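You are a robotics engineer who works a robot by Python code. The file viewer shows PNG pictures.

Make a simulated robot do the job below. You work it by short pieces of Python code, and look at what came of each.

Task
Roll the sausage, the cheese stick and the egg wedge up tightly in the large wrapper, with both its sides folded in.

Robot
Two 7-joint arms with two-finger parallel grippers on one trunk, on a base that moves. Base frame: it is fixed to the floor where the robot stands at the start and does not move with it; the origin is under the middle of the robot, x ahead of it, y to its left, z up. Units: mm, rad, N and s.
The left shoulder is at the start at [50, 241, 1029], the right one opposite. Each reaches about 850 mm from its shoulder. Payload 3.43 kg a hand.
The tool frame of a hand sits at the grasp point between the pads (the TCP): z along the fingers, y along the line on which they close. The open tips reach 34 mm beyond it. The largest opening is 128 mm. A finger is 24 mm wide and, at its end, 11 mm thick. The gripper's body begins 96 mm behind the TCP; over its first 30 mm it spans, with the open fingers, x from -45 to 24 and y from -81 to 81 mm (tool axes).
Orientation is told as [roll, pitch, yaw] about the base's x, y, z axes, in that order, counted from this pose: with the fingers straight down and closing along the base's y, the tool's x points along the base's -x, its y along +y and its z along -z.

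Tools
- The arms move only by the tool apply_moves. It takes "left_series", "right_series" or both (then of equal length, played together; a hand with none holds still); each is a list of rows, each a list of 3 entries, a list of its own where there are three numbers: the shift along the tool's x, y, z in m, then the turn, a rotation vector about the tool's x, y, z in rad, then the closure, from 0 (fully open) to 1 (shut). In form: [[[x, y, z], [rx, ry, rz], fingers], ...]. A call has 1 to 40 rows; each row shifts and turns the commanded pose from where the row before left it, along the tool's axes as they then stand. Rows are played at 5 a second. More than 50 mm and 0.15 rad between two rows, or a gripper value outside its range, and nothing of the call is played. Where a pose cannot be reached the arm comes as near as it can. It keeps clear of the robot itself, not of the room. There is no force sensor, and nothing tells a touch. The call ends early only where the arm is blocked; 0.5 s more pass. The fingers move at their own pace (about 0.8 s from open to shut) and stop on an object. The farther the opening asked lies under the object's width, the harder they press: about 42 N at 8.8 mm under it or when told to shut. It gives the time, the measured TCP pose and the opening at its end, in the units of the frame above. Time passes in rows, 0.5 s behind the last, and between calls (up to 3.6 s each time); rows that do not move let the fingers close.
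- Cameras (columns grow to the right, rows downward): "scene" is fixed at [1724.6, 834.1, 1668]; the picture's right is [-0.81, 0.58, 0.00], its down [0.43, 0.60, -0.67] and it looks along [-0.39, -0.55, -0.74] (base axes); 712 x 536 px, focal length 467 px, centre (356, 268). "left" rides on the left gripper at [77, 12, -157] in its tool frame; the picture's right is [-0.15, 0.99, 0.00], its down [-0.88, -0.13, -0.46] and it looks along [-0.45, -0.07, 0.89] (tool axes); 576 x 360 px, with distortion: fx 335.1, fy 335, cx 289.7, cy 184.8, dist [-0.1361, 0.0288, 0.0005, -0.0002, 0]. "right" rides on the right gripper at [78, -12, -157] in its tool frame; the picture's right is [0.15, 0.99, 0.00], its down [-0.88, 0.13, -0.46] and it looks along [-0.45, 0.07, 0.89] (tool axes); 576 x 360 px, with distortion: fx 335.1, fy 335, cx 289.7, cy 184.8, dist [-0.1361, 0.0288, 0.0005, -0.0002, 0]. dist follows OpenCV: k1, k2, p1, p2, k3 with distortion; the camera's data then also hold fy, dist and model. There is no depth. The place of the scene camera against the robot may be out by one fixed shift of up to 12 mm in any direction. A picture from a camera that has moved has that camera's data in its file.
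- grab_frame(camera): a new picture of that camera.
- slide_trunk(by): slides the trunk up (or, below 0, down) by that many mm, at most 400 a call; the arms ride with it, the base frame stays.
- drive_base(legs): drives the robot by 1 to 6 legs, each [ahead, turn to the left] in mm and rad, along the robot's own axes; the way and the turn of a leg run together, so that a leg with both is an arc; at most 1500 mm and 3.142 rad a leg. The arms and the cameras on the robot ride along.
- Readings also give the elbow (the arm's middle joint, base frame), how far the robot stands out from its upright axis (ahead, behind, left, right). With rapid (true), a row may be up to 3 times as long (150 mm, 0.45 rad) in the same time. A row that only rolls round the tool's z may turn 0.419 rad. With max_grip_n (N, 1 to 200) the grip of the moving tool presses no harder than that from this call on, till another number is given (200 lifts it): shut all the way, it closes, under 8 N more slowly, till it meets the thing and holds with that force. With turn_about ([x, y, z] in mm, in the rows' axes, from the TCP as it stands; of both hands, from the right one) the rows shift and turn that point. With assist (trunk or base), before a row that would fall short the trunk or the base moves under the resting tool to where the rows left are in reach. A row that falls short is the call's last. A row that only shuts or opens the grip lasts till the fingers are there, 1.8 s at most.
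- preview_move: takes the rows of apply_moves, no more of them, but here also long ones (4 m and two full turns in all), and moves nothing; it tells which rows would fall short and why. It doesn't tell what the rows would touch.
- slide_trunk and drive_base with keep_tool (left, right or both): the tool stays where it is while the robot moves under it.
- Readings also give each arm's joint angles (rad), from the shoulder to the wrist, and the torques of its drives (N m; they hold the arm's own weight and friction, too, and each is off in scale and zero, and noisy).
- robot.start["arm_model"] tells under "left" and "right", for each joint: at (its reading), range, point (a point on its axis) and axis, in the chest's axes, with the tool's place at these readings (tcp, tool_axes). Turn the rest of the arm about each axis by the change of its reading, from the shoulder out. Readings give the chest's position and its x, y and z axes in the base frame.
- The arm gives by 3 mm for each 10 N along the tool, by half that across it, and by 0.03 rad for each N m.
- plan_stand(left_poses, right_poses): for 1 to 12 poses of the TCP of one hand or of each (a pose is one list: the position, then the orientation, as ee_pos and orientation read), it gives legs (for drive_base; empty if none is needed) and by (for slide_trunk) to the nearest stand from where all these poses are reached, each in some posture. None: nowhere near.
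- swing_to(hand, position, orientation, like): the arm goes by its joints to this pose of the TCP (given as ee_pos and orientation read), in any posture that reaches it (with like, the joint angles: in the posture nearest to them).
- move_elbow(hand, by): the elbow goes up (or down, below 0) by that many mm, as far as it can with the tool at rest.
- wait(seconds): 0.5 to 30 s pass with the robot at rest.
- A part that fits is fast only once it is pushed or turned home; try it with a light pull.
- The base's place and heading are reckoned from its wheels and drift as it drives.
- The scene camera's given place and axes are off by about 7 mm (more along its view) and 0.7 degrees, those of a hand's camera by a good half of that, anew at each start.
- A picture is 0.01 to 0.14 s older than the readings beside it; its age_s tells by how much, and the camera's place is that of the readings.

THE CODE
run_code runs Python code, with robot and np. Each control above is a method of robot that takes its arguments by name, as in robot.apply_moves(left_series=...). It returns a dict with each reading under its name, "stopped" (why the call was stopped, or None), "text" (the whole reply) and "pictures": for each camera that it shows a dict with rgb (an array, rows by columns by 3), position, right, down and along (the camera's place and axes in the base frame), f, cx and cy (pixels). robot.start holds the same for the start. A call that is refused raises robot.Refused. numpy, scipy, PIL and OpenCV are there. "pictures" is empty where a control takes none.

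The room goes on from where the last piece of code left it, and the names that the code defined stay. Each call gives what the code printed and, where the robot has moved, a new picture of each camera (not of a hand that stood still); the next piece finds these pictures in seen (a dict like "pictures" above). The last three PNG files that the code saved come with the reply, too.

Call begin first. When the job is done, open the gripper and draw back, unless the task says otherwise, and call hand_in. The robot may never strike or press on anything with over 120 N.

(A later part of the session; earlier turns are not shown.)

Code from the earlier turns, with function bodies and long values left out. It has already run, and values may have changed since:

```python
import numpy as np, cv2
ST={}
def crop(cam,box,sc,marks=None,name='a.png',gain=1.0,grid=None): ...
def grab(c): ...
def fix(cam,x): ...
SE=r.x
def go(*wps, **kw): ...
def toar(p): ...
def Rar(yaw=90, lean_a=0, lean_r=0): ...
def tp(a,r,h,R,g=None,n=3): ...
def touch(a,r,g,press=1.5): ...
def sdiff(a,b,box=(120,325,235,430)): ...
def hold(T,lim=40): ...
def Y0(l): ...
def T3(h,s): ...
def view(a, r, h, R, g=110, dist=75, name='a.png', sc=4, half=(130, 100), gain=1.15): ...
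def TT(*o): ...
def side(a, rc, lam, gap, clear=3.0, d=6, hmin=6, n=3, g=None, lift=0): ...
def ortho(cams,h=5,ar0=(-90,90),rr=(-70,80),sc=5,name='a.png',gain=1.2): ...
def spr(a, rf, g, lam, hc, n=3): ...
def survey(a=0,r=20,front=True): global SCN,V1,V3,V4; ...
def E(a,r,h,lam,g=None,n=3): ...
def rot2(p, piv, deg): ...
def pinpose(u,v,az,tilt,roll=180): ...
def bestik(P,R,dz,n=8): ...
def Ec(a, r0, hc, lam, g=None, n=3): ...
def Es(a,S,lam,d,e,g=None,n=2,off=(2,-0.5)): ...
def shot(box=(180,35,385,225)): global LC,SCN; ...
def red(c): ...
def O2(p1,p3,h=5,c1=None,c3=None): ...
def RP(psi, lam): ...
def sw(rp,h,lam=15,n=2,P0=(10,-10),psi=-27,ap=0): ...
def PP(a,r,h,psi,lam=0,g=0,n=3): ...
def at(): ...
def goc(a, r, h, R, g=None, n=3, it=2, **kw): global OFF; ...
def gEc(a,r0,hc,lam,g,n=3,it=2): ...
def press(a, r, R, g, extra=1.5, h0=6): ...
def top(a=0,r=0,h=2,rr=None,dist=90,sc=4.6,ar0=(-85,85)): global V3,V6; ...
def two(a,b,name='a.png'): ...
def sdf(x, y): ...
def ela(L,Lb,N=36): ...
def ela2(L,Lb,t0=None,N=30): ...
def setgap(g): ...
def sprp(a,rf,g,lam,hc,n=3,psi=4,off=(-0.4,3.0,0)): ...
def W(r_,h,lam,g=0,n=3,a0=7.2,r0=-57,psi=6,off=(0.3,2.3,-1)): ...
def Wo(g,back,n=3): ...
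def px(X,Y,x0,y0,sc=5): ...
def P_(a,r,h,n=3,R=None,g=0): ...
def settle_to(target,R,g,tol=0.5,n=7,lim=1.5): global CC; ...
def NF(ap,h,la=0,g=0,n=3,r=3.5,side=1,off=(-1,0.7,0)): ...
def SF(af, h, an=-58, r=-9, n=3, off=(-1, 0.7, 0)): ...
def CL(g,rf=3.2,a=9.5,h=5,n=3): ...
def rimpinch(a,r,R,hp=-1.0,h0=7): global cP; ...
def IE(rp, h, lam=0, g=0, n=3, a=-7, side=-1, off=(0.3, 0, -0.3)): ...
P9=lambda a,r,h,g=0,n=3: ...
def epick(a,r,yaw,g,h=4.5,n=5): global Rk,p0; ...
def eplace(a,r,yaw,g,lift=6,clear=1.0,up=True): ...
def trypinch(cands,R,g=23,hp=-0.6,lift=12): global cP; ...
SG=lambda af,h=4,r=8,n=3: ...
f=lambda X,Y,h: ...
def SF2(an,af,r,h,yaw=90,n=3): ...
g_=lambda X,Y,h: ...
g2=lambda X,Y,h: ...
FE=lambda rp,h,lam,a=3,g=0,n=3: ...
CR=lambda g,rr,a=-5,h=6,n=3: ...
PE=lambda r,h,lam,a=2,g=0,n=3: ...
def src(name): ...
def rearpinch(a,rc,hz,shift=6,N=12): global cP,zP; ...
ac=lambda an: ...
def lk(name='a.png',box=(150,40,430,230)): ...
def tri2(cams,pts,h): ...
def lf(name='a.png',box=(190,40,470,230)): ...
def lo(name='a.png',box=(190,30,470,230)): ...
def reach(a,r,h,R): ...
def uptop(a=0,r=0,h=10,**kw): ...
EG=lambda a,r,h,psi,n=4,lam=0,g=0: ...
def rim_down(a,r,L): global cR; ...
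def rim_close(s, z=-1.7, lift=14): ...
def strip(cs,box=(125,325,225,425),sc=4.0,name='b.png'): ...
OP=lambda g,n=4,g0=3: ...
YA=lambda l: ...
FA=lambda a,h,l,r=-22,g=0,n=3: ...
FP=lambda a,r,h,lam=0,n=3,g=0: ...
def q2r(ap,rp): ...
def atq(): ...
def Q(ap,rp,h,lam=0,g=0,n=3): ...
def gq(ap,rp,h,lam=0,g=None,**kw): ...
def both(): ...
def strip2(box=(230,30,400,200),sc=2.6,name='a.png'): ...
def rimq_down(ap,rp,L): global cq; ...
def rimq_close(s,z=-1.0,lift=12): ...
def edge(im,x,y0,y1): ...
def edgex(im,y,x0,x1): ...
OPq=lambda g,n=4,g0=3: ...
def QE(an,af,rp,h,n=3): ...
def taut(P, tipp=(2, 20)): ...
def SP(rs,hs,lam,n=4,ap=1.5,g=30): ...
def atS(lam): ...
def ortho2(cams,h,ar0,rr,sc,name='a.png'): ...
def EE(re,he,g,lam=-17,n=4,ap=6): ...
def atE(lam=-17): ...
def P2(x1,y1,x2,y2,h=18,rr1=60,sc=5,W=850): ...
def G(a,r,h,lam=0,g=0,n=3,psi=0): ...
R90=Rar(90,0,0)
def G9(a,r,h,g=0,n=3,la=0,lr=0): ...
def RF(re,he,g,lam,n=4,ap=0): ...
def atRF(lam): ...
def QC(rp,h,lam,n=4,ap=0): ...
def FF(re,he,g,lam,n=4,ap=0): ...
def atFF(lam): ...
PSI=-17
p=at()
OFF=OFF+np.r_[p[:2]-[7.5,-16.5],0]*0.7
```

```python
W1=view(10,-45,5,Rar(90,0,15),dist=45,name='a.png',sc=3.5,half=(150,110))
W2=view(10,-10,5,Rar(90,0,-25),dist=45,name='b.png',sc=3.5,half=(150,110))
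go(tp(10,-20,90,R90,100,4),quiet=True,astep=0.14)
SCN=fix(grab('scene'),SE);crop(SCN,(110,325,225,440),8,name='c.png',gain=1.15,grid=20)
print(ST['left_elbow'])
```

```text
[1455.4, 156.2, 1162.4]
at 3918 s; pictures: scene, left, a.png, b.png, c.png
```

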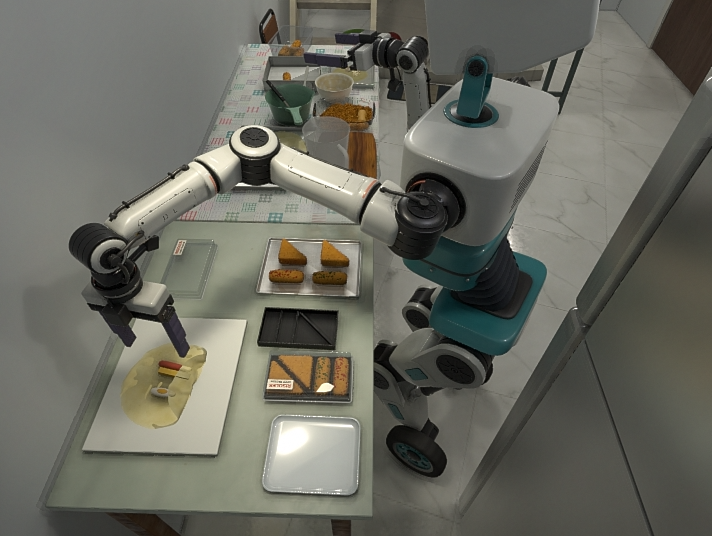

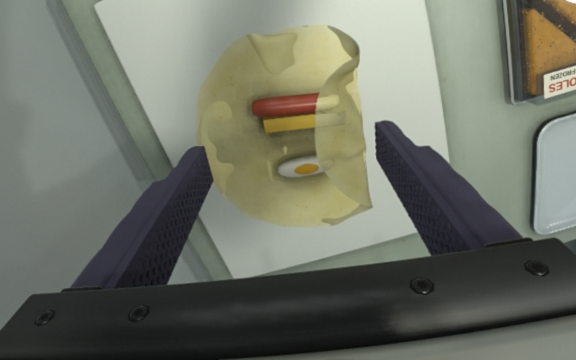

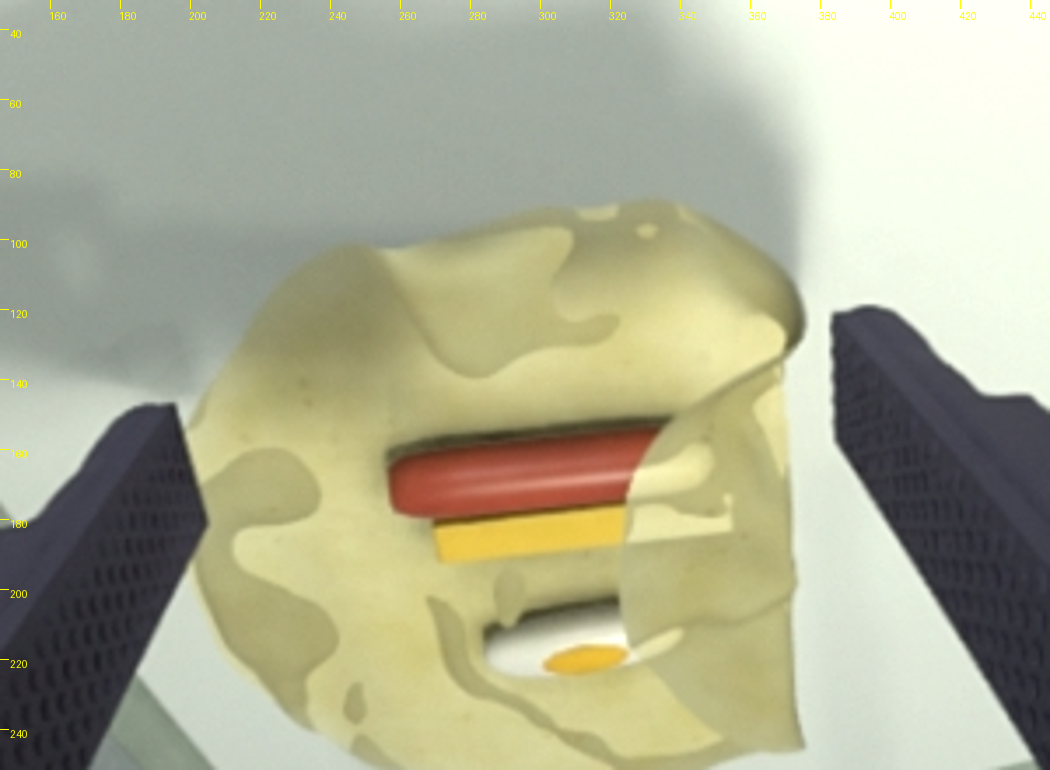

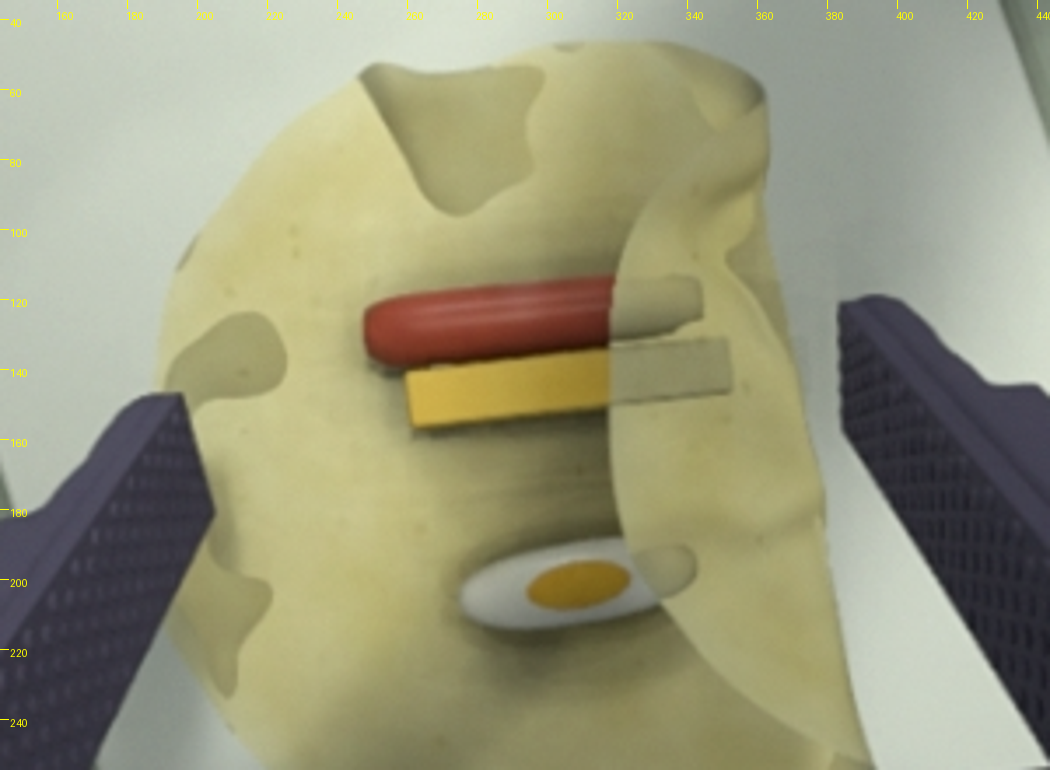

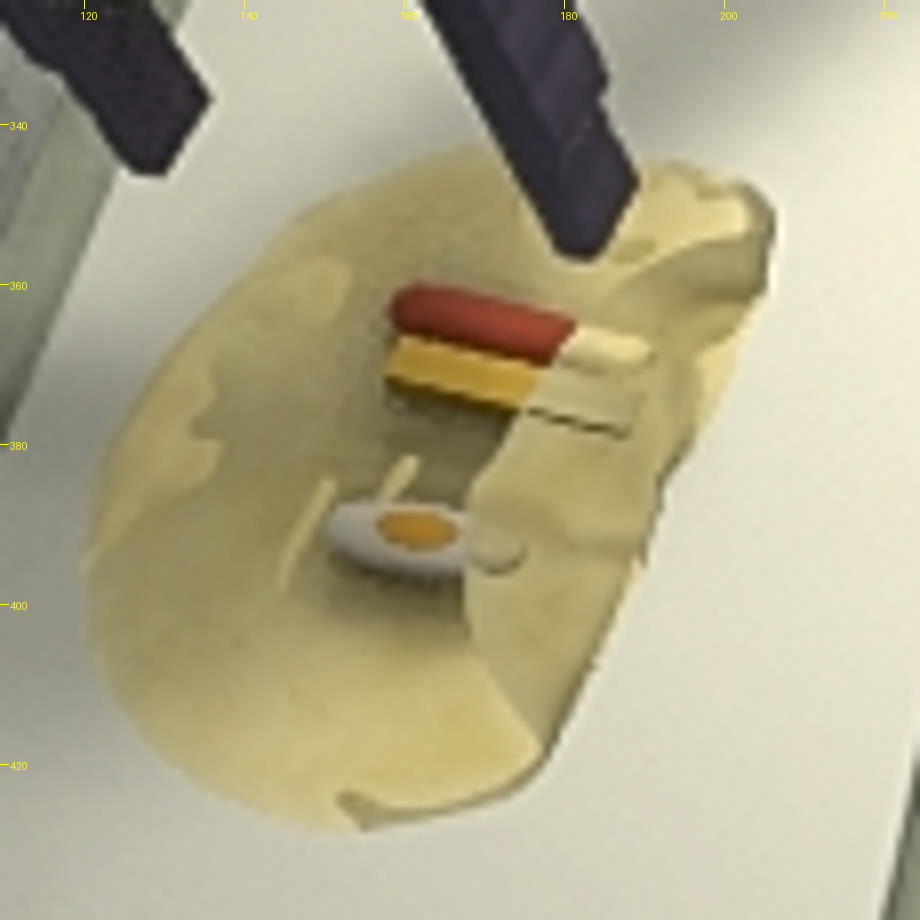

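```python
O=np.array([16.,4.]);PSI=0
go(tp(16,4,55,RP(PSI,0),84,6),quiet=True,astep=0.14,max_grip_n=200);print(ST['left_elbow'])
setgap(84)
gq(0,0,22,0,84,n=3,it=2)
gq(0,0,8,0,84,n=3,it=2)
cs=[];ls=[]
go(Q(0,0,2,0,84,3),Q(0,0,-1,0,84,3),quiet=True);print(atq());both()
go(Q(0,-3,-1,0,90,5),Q(0,-3,-1,0,90,2),quiet=True);print(atq(),ST['left_finger_gap']);both()
go(Q(0,-6,-1,0,96,5),Q(0,-6,-1,0,96,2),quiet=True);print(atq(),ST['left_finger_gap']);both()
strip2(box=(130,30,460,280),sc=1.8)
```

```text
[1480.0, 166.5, 1160.6]
gap set 84.2
at [17.3  3.9 21.6] off [1.8 3.2 1.8] gap 84.2
 q [ 1.3 -0.1 21.6]
at [15.3  3.7  7.8] off [1.1 2.9 1.6] gap 84.2
 q [-0.7 -0.3  7.8]
[ 0.1 -0.1  0.8]
[-0.2 -3.4  1.6] 89.4
[-0.4 -6.2 -0.1] 96.5
at 3929 s; pictures: scene, left, a.png, b.png
```

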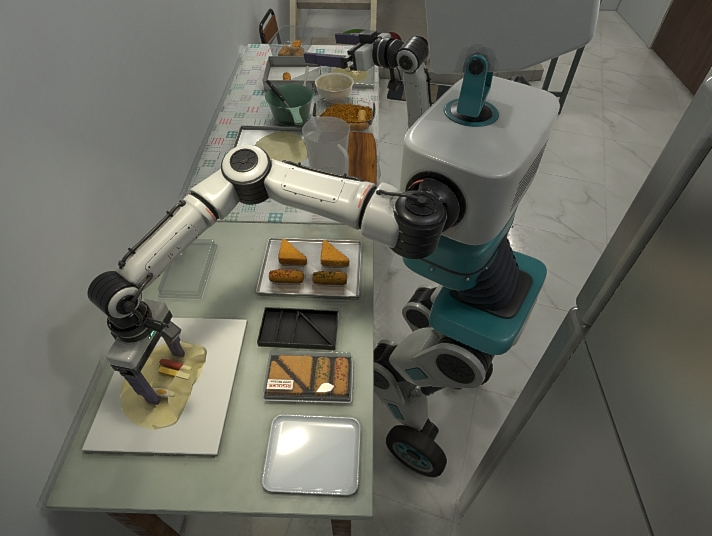

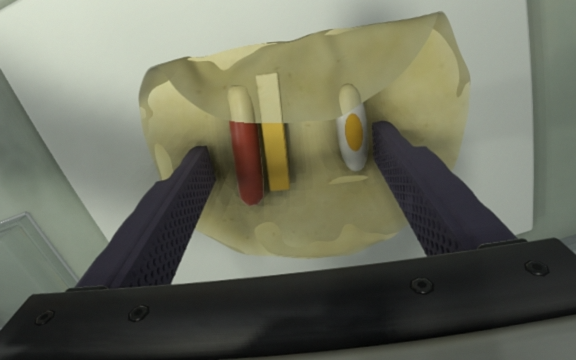

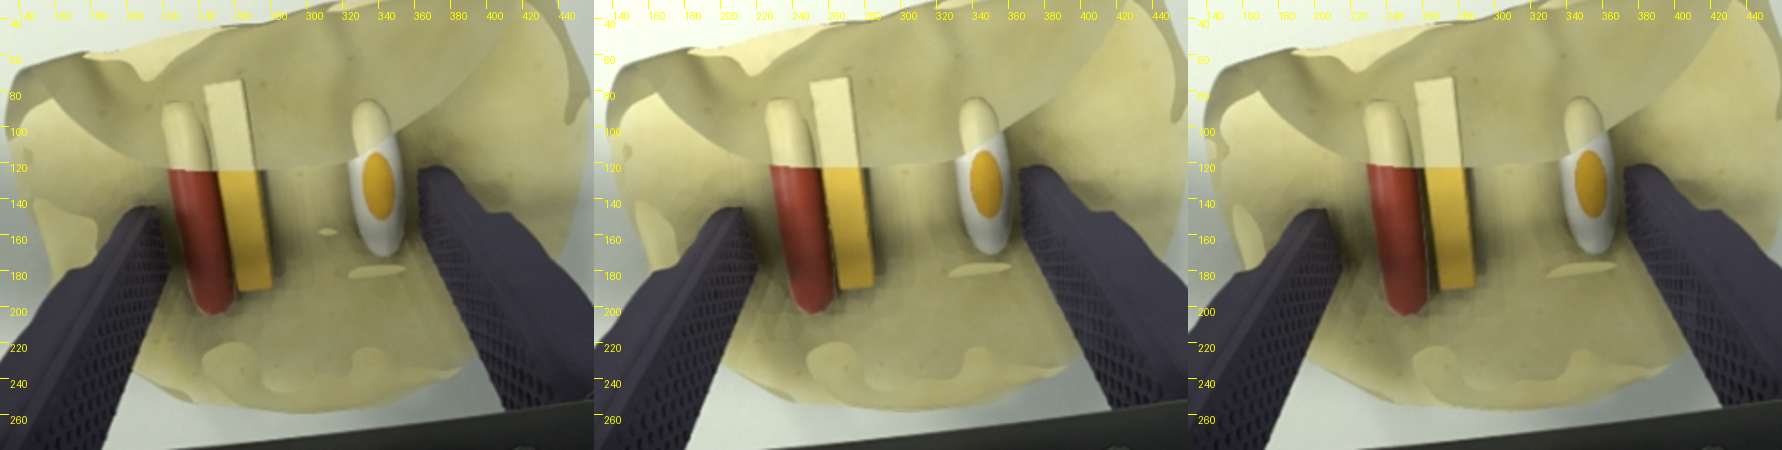

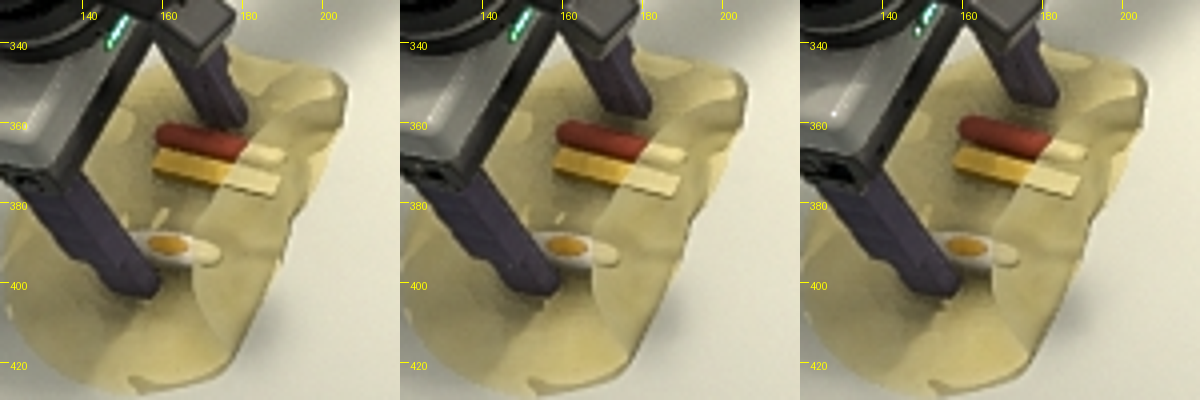

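```python
cs=[];ls=[]
go(Q(0,-6,6,0,96,2),Q(0,0,6,1,84,4),quiet=True);setgap(84)
go(Q(0,0,1,1,84,3),Q(0,0,-2.5,1,84,3),quiet=True);print(atq());both()
go(Q(0,-3,-2.5,1,90,5),Q(0,-3,-2.5,1,90,2),quiet=True);print(atq(),ST['left_finger_gap']);both()
go(Q(0,-6,-2.5,1,96,5),Q(0,-6,-2.5,1,96,2),quiet=True);print(atq(),ST['left_finger_gap']);both()
go(Q(0,-6,30,1,96,5),quiet=True)
strip2(box=(130,30,460,280),sc=1.8,name='c.png')
uptop(15,5,h=1,rr=(-105,110),ar0=(-65,115),sc=4.7)
```

```text
gap set 83.5
[-0.7  0.   0.8]
[-1.6 -1.8  0. ] 90.3
[ 0.2 -6.9  1.1] 96.3
at 3944 s; pictures: scene, left, c.png, b.png, a.png
```

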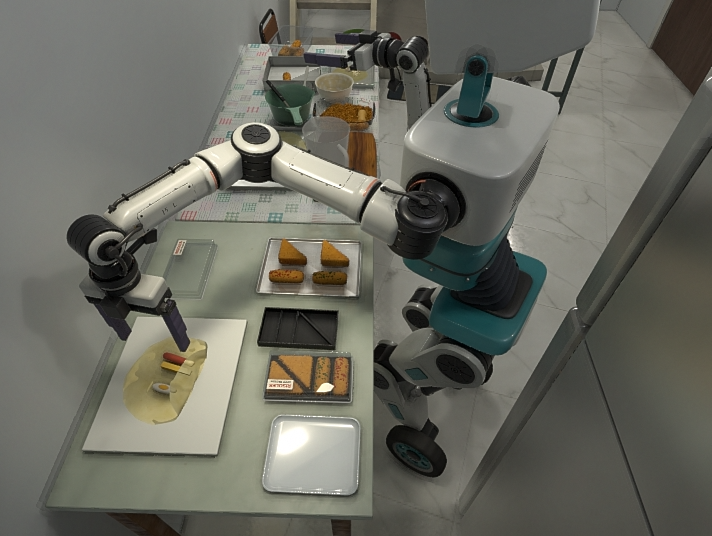

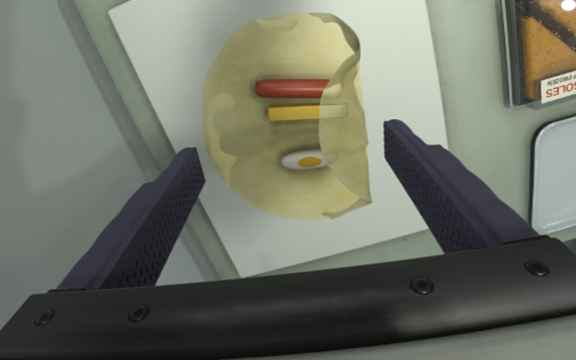

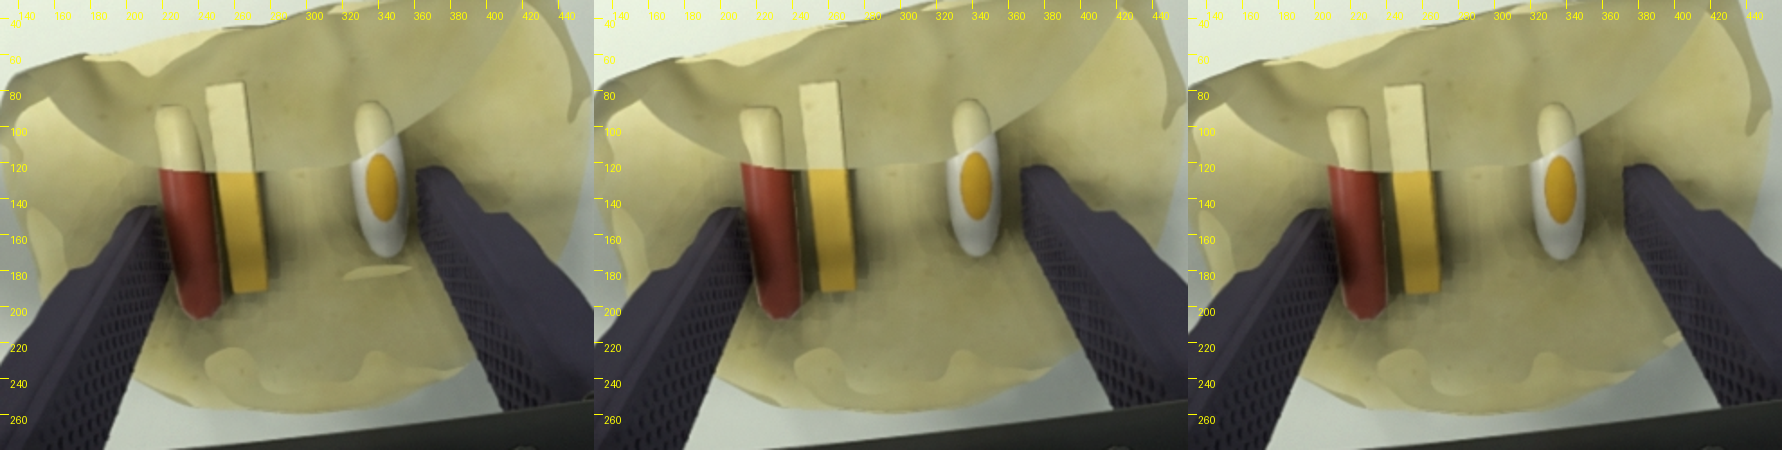

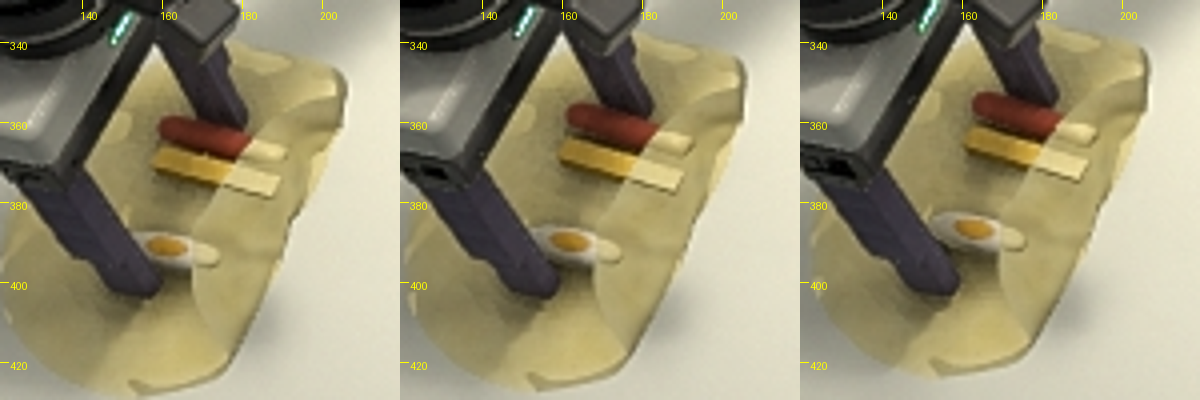

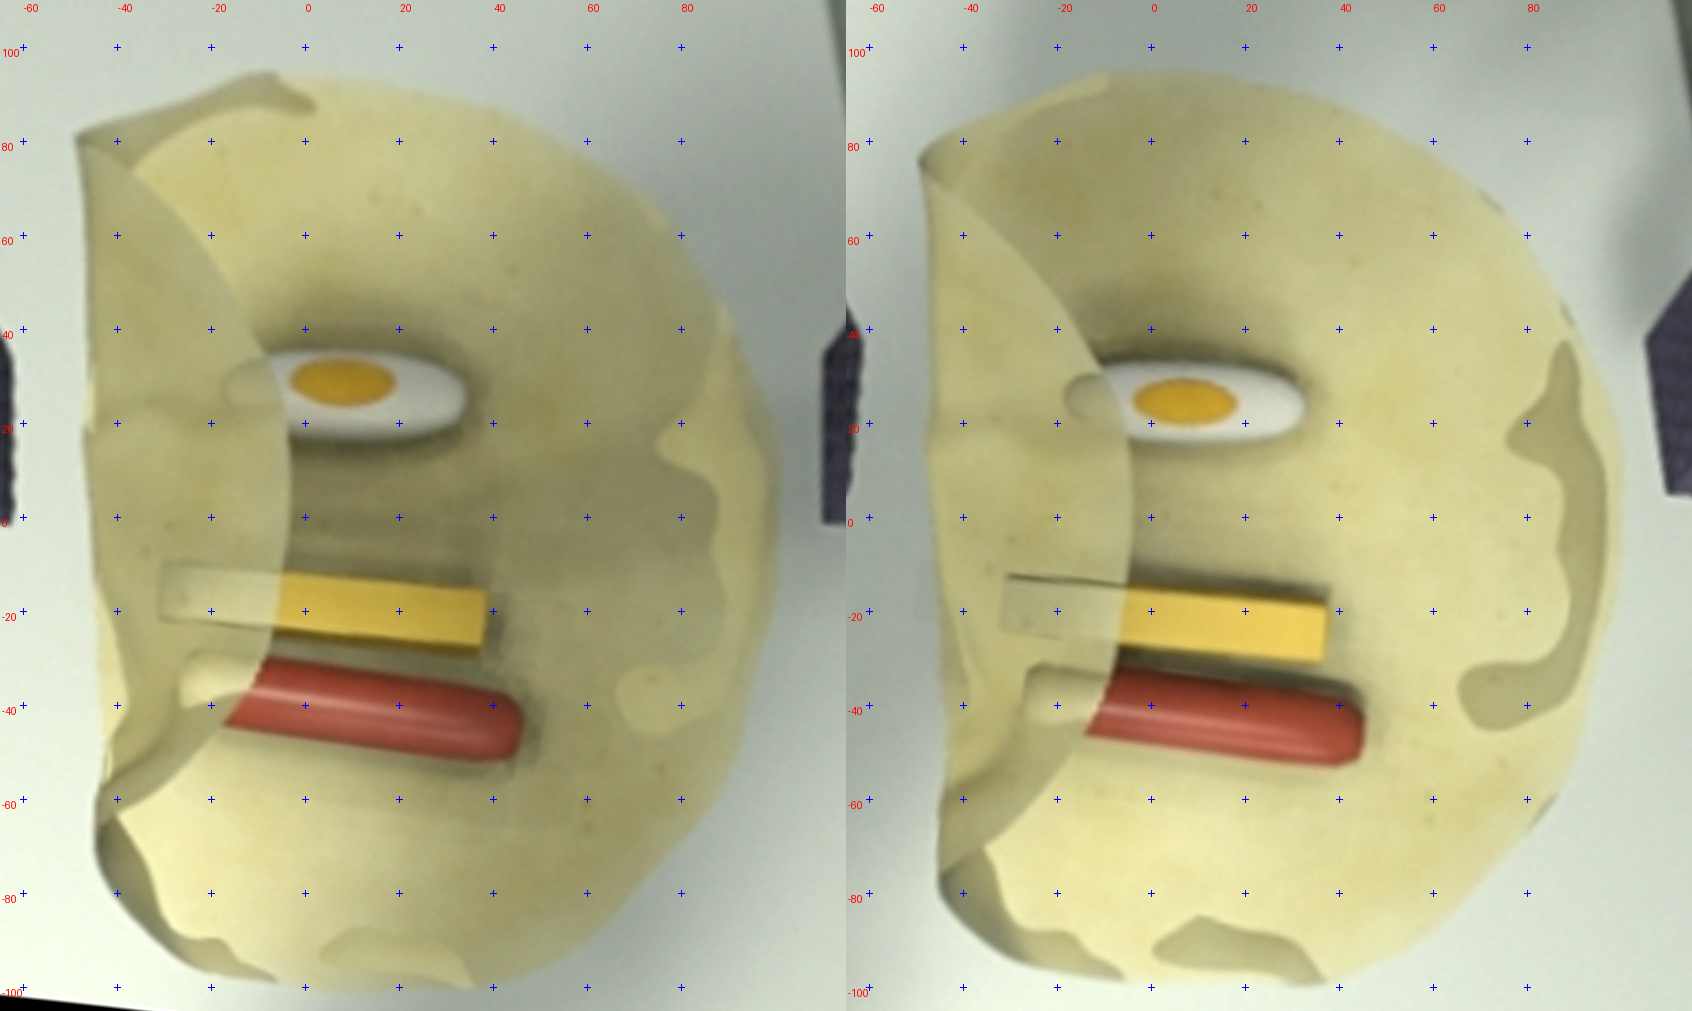

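```python
O=np.array([8.,0.]);PSI=0
go(tp(8,-62,75,R90,20,4),quiet=True,max_grip_n=200)
go(tp(8,-66,50,RP(PSI,8),6,5),quiet=True,astep=0.14);print(ST['left_elbow'])
setgap(6)
l=np.radians(8)
gq(0,-80+14*np.cos(l),20+14*np.sin(l),8,6,n=3,it=2)
gq(0,-80+14*np.cos(l),7+14*np.sin(l),8,6,n=3,it=2)
cs=[];ls=[]
go(FF(-80,1,6,8,3),FF(-80,-2,6,8,3),quiet=True);print(atFF(8));both()
go(FF(-80,-2,16,7,7),FF(-80,-2,16,7,2),quiet=True);print(atFF(7));both()
go(FF(-80,-2,26,6,7),FF(-80,-2,26,6,2),quiet=True);print(atFF(6));both()
strip2(box=(220,50,440,240),sc=2.7)
```

```text
[1389.3, 122.3, 1146.4]
gap set 5.9
at [  7.9 -66.8  22. ] off [-0.1  2.3  3.2] gap 5.9
 q [ -0.1 -66.8  22. ]
at [  7.1 -65.8   8.7] off [-1.7  3.   2.5] gap 5.9
 q [ -0.9 -65.8   8.7]
[  2.4 -79.    0.6   5.9 -62.3   2.9]
[  1.8 -80.9  -0.8  16.2 -53.9   2.5]
[  0.9 -80.5  -0.2  26.6 -43.1   3.7]
at 3957 s; pictures: scene, left, a.png, b.png
```

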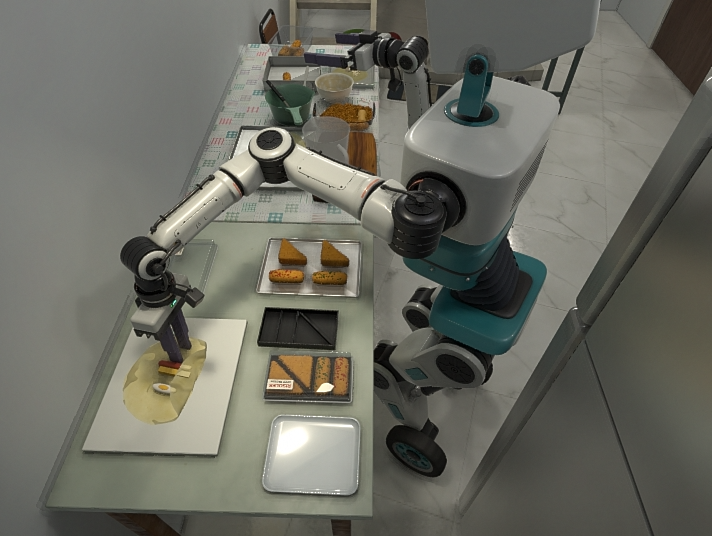

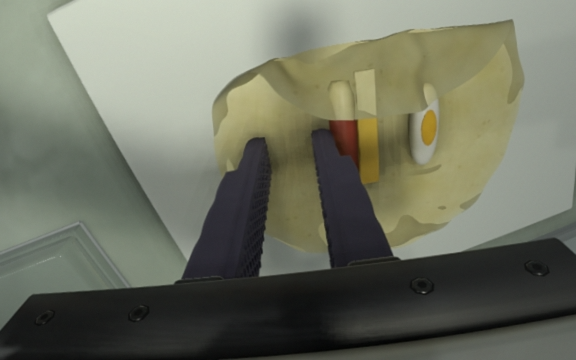

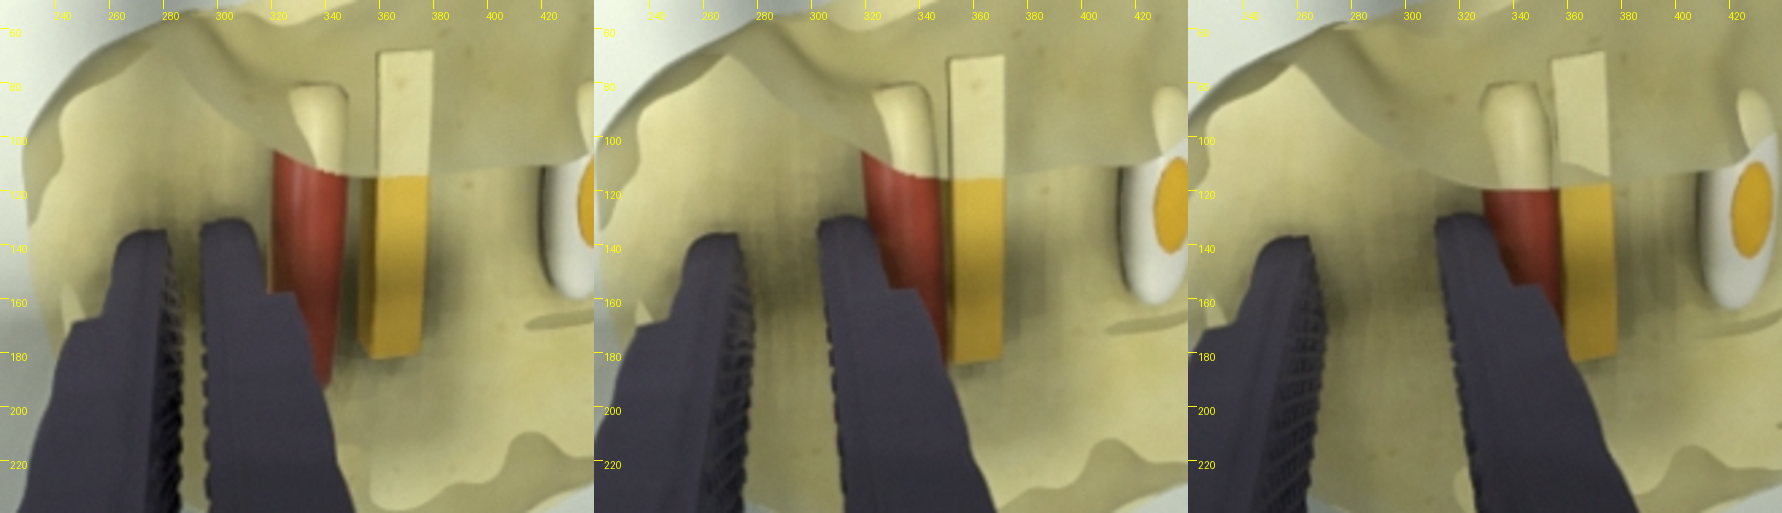

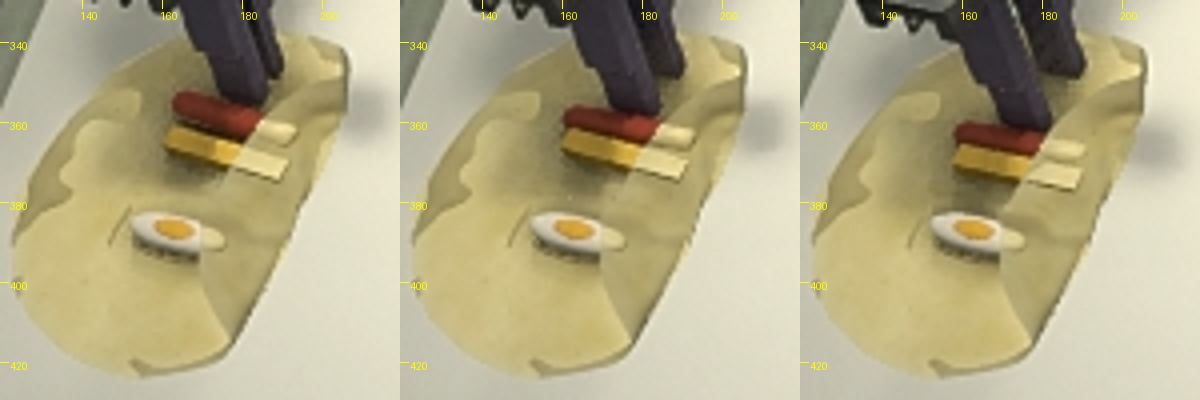

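```python
go(FF(-81,2,26,6,2),FF(-84,5,26,6,2),FF(-86,45,26,6,4),quiet=True)
uptop(15,0,h=9,rr=(-105,50),ar0=(-60,105),sc=5.2)
```

```text
at 3965 s; pictures: scene, left, a.png
```

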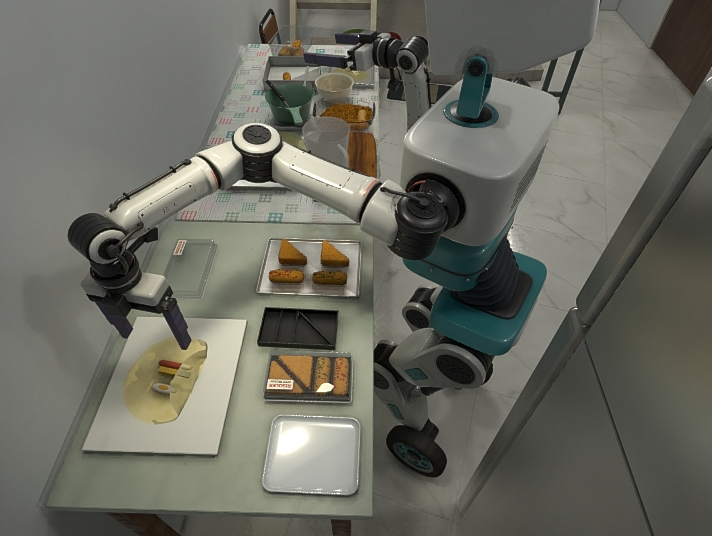

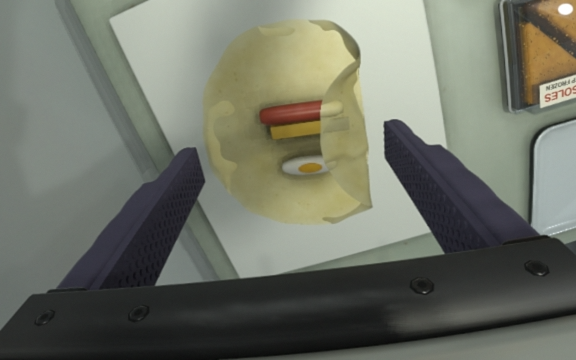

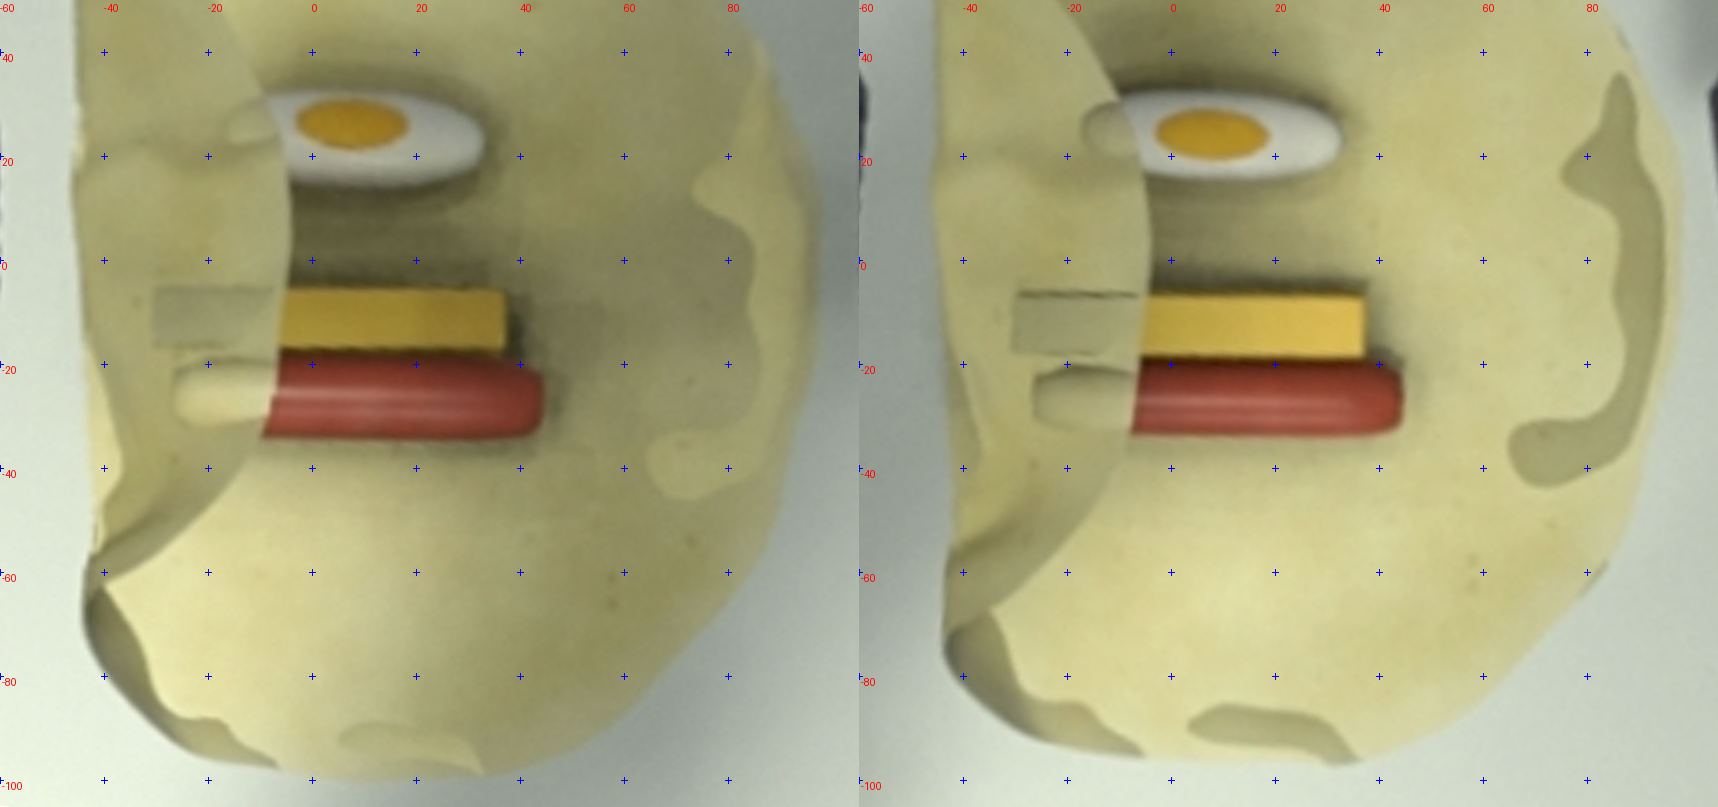

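```python
O=np.array([8.,24.]);PSI=0
go(tp(13,24,75,R90,34,4),quiet=True)
go(tp(13,24,50,RP(PSI,-9),26,5),quiet=True,astep=0.14);print(ST['left_elbow'])
setgap(25)
gq(6,0,24,-9,25,n=3,it=2)
gq(6,0,12,-9,25,n=3,it=2)
cs=[];ls=[];both()
go(Q(6,0,7,-9,25,3),Q(6,0,4.3,-9,25,3),quiet=True);print(atq());both()
go(Q(6,0,3.6,-9,18,4),Q(6,0,3.4,-9,12,4),Q(6,0,3.4,-9,12,3),quiet=True,max_grip_n=4);print(atq(),ST['left_finger_gap']);both()
strip2(box=(210,60,370,210),sc=3.6)
```

```text
[1525.8, 204.5, 1155.8]
gap set 25.1
at [14.8 21.6 24.7] off [1.4 2.3 3.7] gap 25.1
 q [ 6.8 -2.4 24.7]
at [14.3 24.3 12. ] off [0.9 3.4 3.1] gap 25.1
 q [ 6.3  0.3 12. ]
[5.5 0.3 4.2]
[5.9 1.4 3.2] 16.1
at 3978 s; pictures: scene, left, a.png, b.png
```

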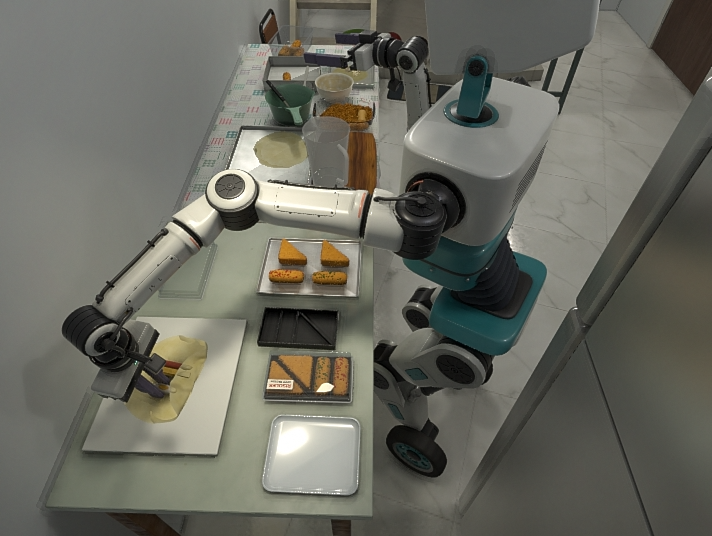

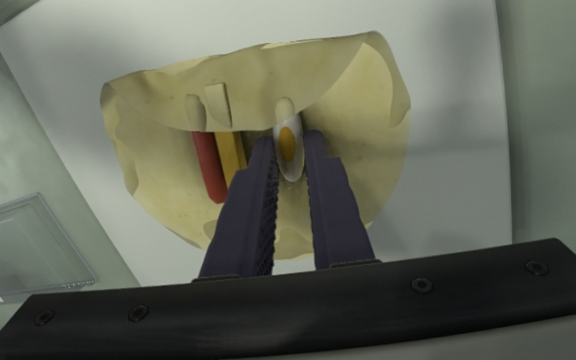

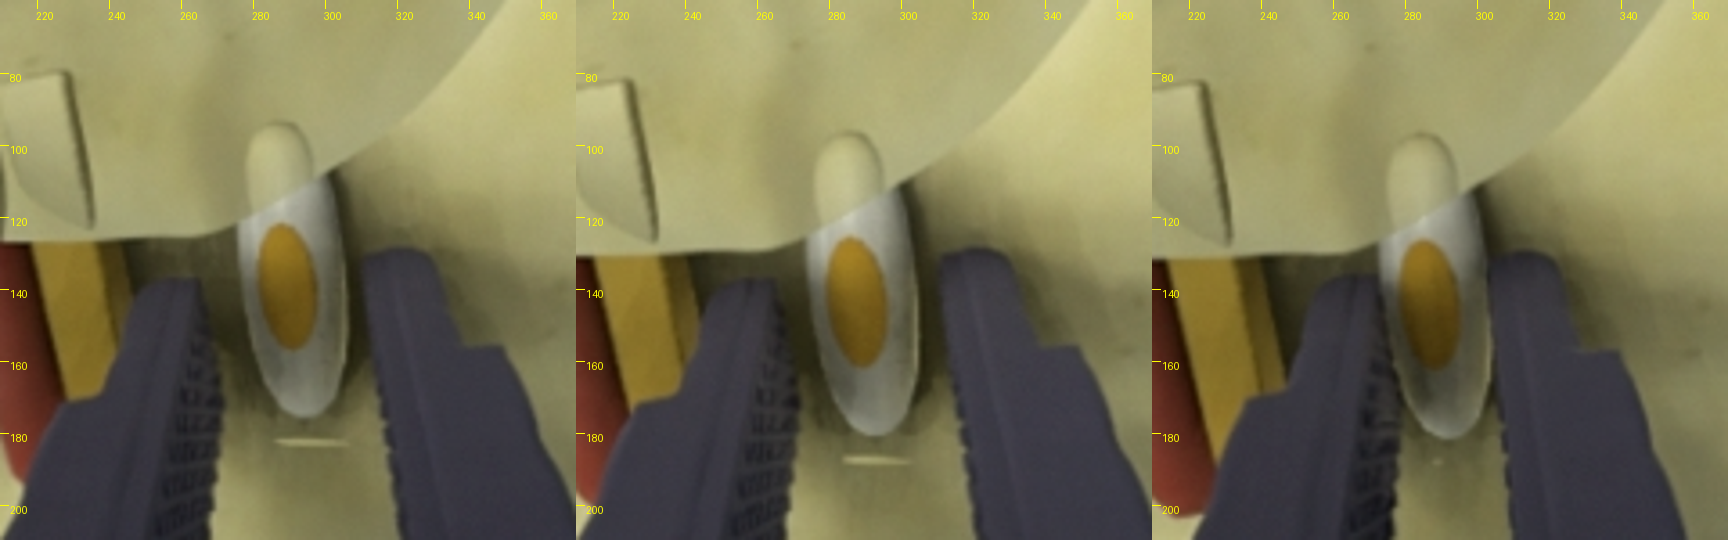

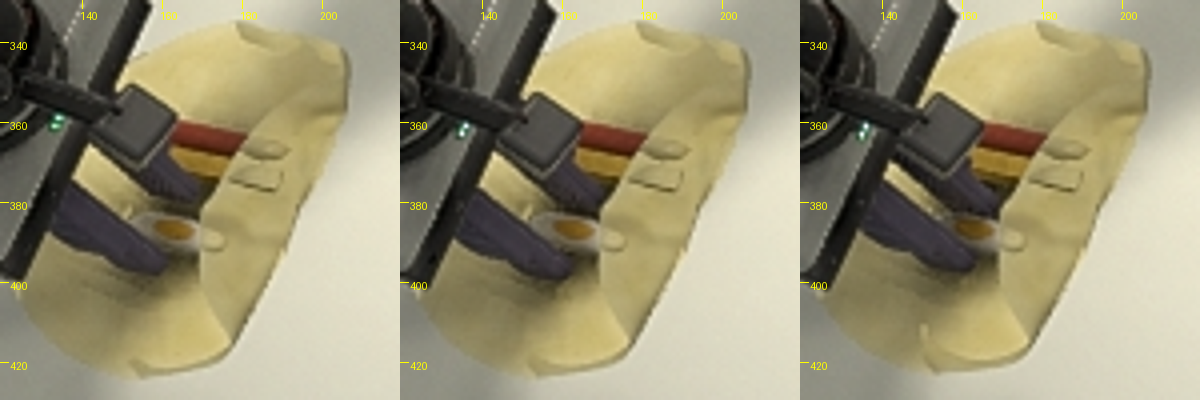

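```python
cs=[];ls=[]
go(G(13,24,6.5,-9,12,3),G(11,15,7.5,-9,12,4),quiet=True);print(at(),ST['left_finger_gap']);both()
go(G(10.5,11,14,-9,12,4),G(10.5,3,17.5,-9,12,4),quiet=True);print(at(),ST['left_finger_gap']);both()
go(G(11,-12.5,17.3,-9,12,7),quiet=True);print(at(),ST['left_finger_gap']);both()
strip2(box=(210,60,370,210),sc=3.6)
```

```text
[11.2 15.3  6.8] 16.1
[11.7  1.3 17.8] 16.1
[ 11.4 -13.6  15.8] 16.1
at 3983 s; pictures: scene, left, a.png, b.png
```

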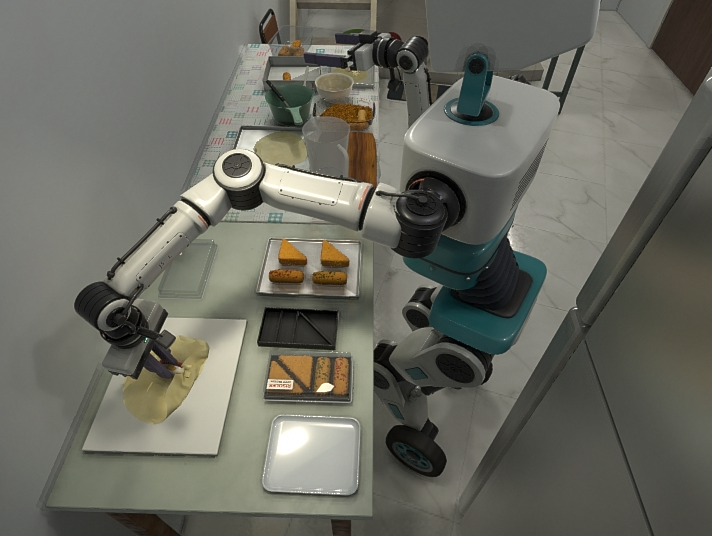

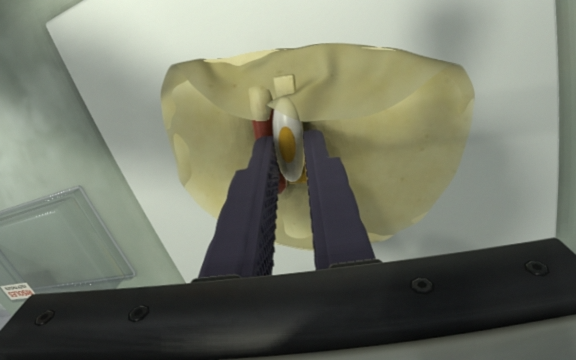

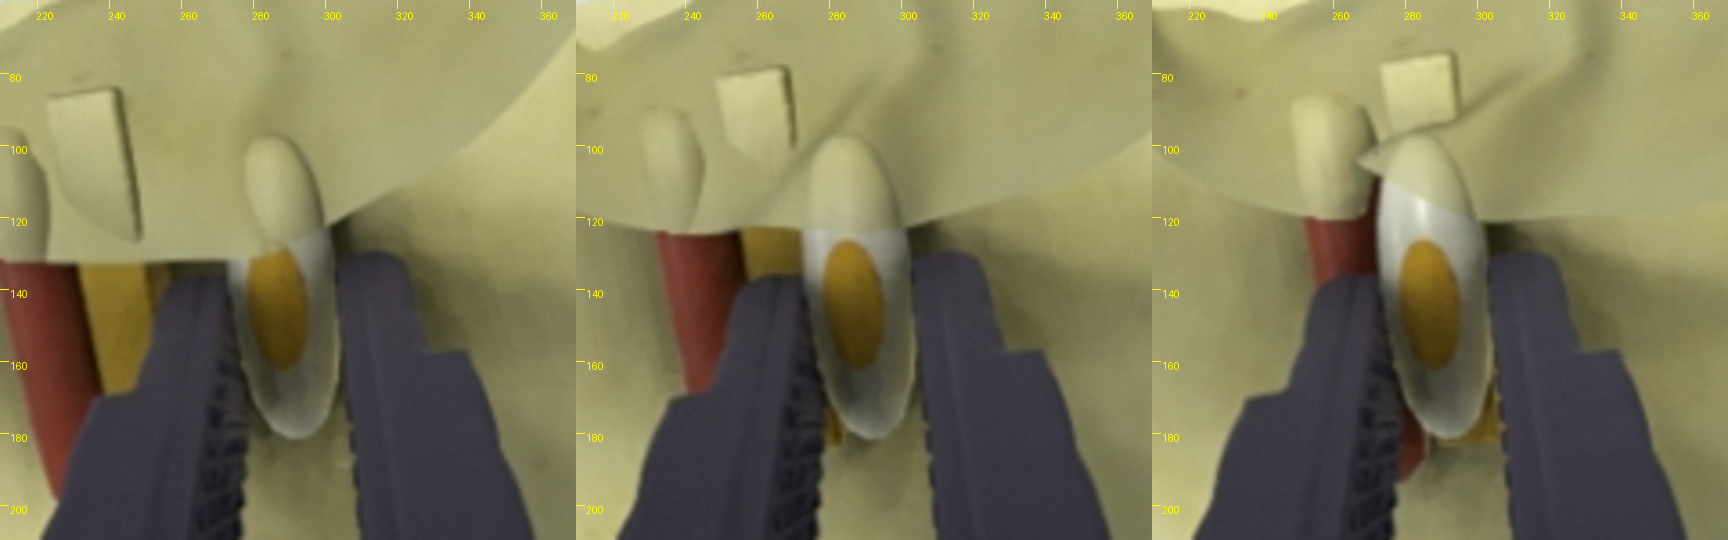

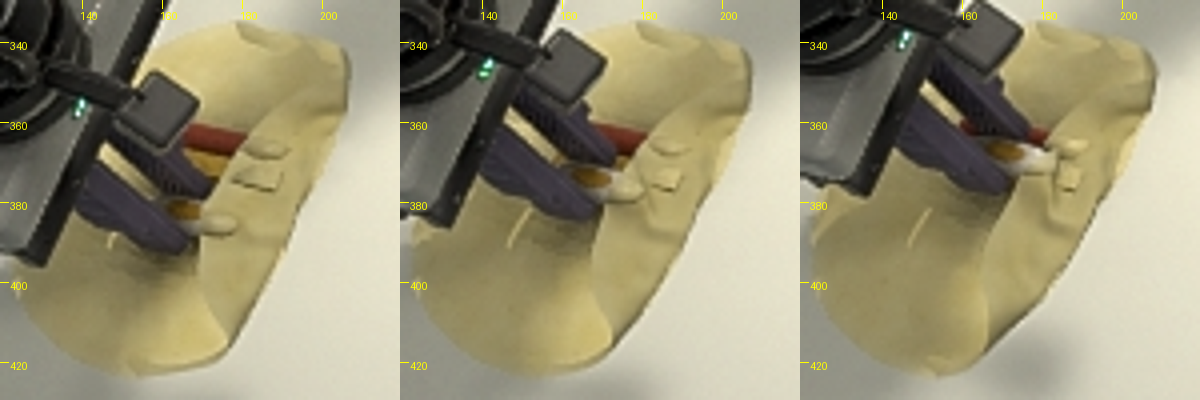

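```python
cs=[];ls=[]
go(G(11,-12,16,-9,12,3),quiet=True);print(at(),ST['left_finger_gap'])
go(G(11,-12,16,-9,17,3),G(11,-12,16,-9,21,3),G(11,-12,16.5,-9,24,3),quiet=True,max_grip_n=20);print(at(),ST['left_finger_gap']);both()
go(G(12,-11,26,-9,24,4),G(13,-9,45,-9,24,3),quiet=True);both()
strip2(box=(210,60,370,210),sc=3.6,name='c.png')
uptop(15,0,h=14,rr=(-105,100),ar0=(-60,105),sc=4.8)
```

```text
[ 11.4 -13.4  14.7] 16.1
[ 11.4 -13.4  14.9] 26.3
at 3994 s; pictures: scene, left, c.png, b.png, a.png
```

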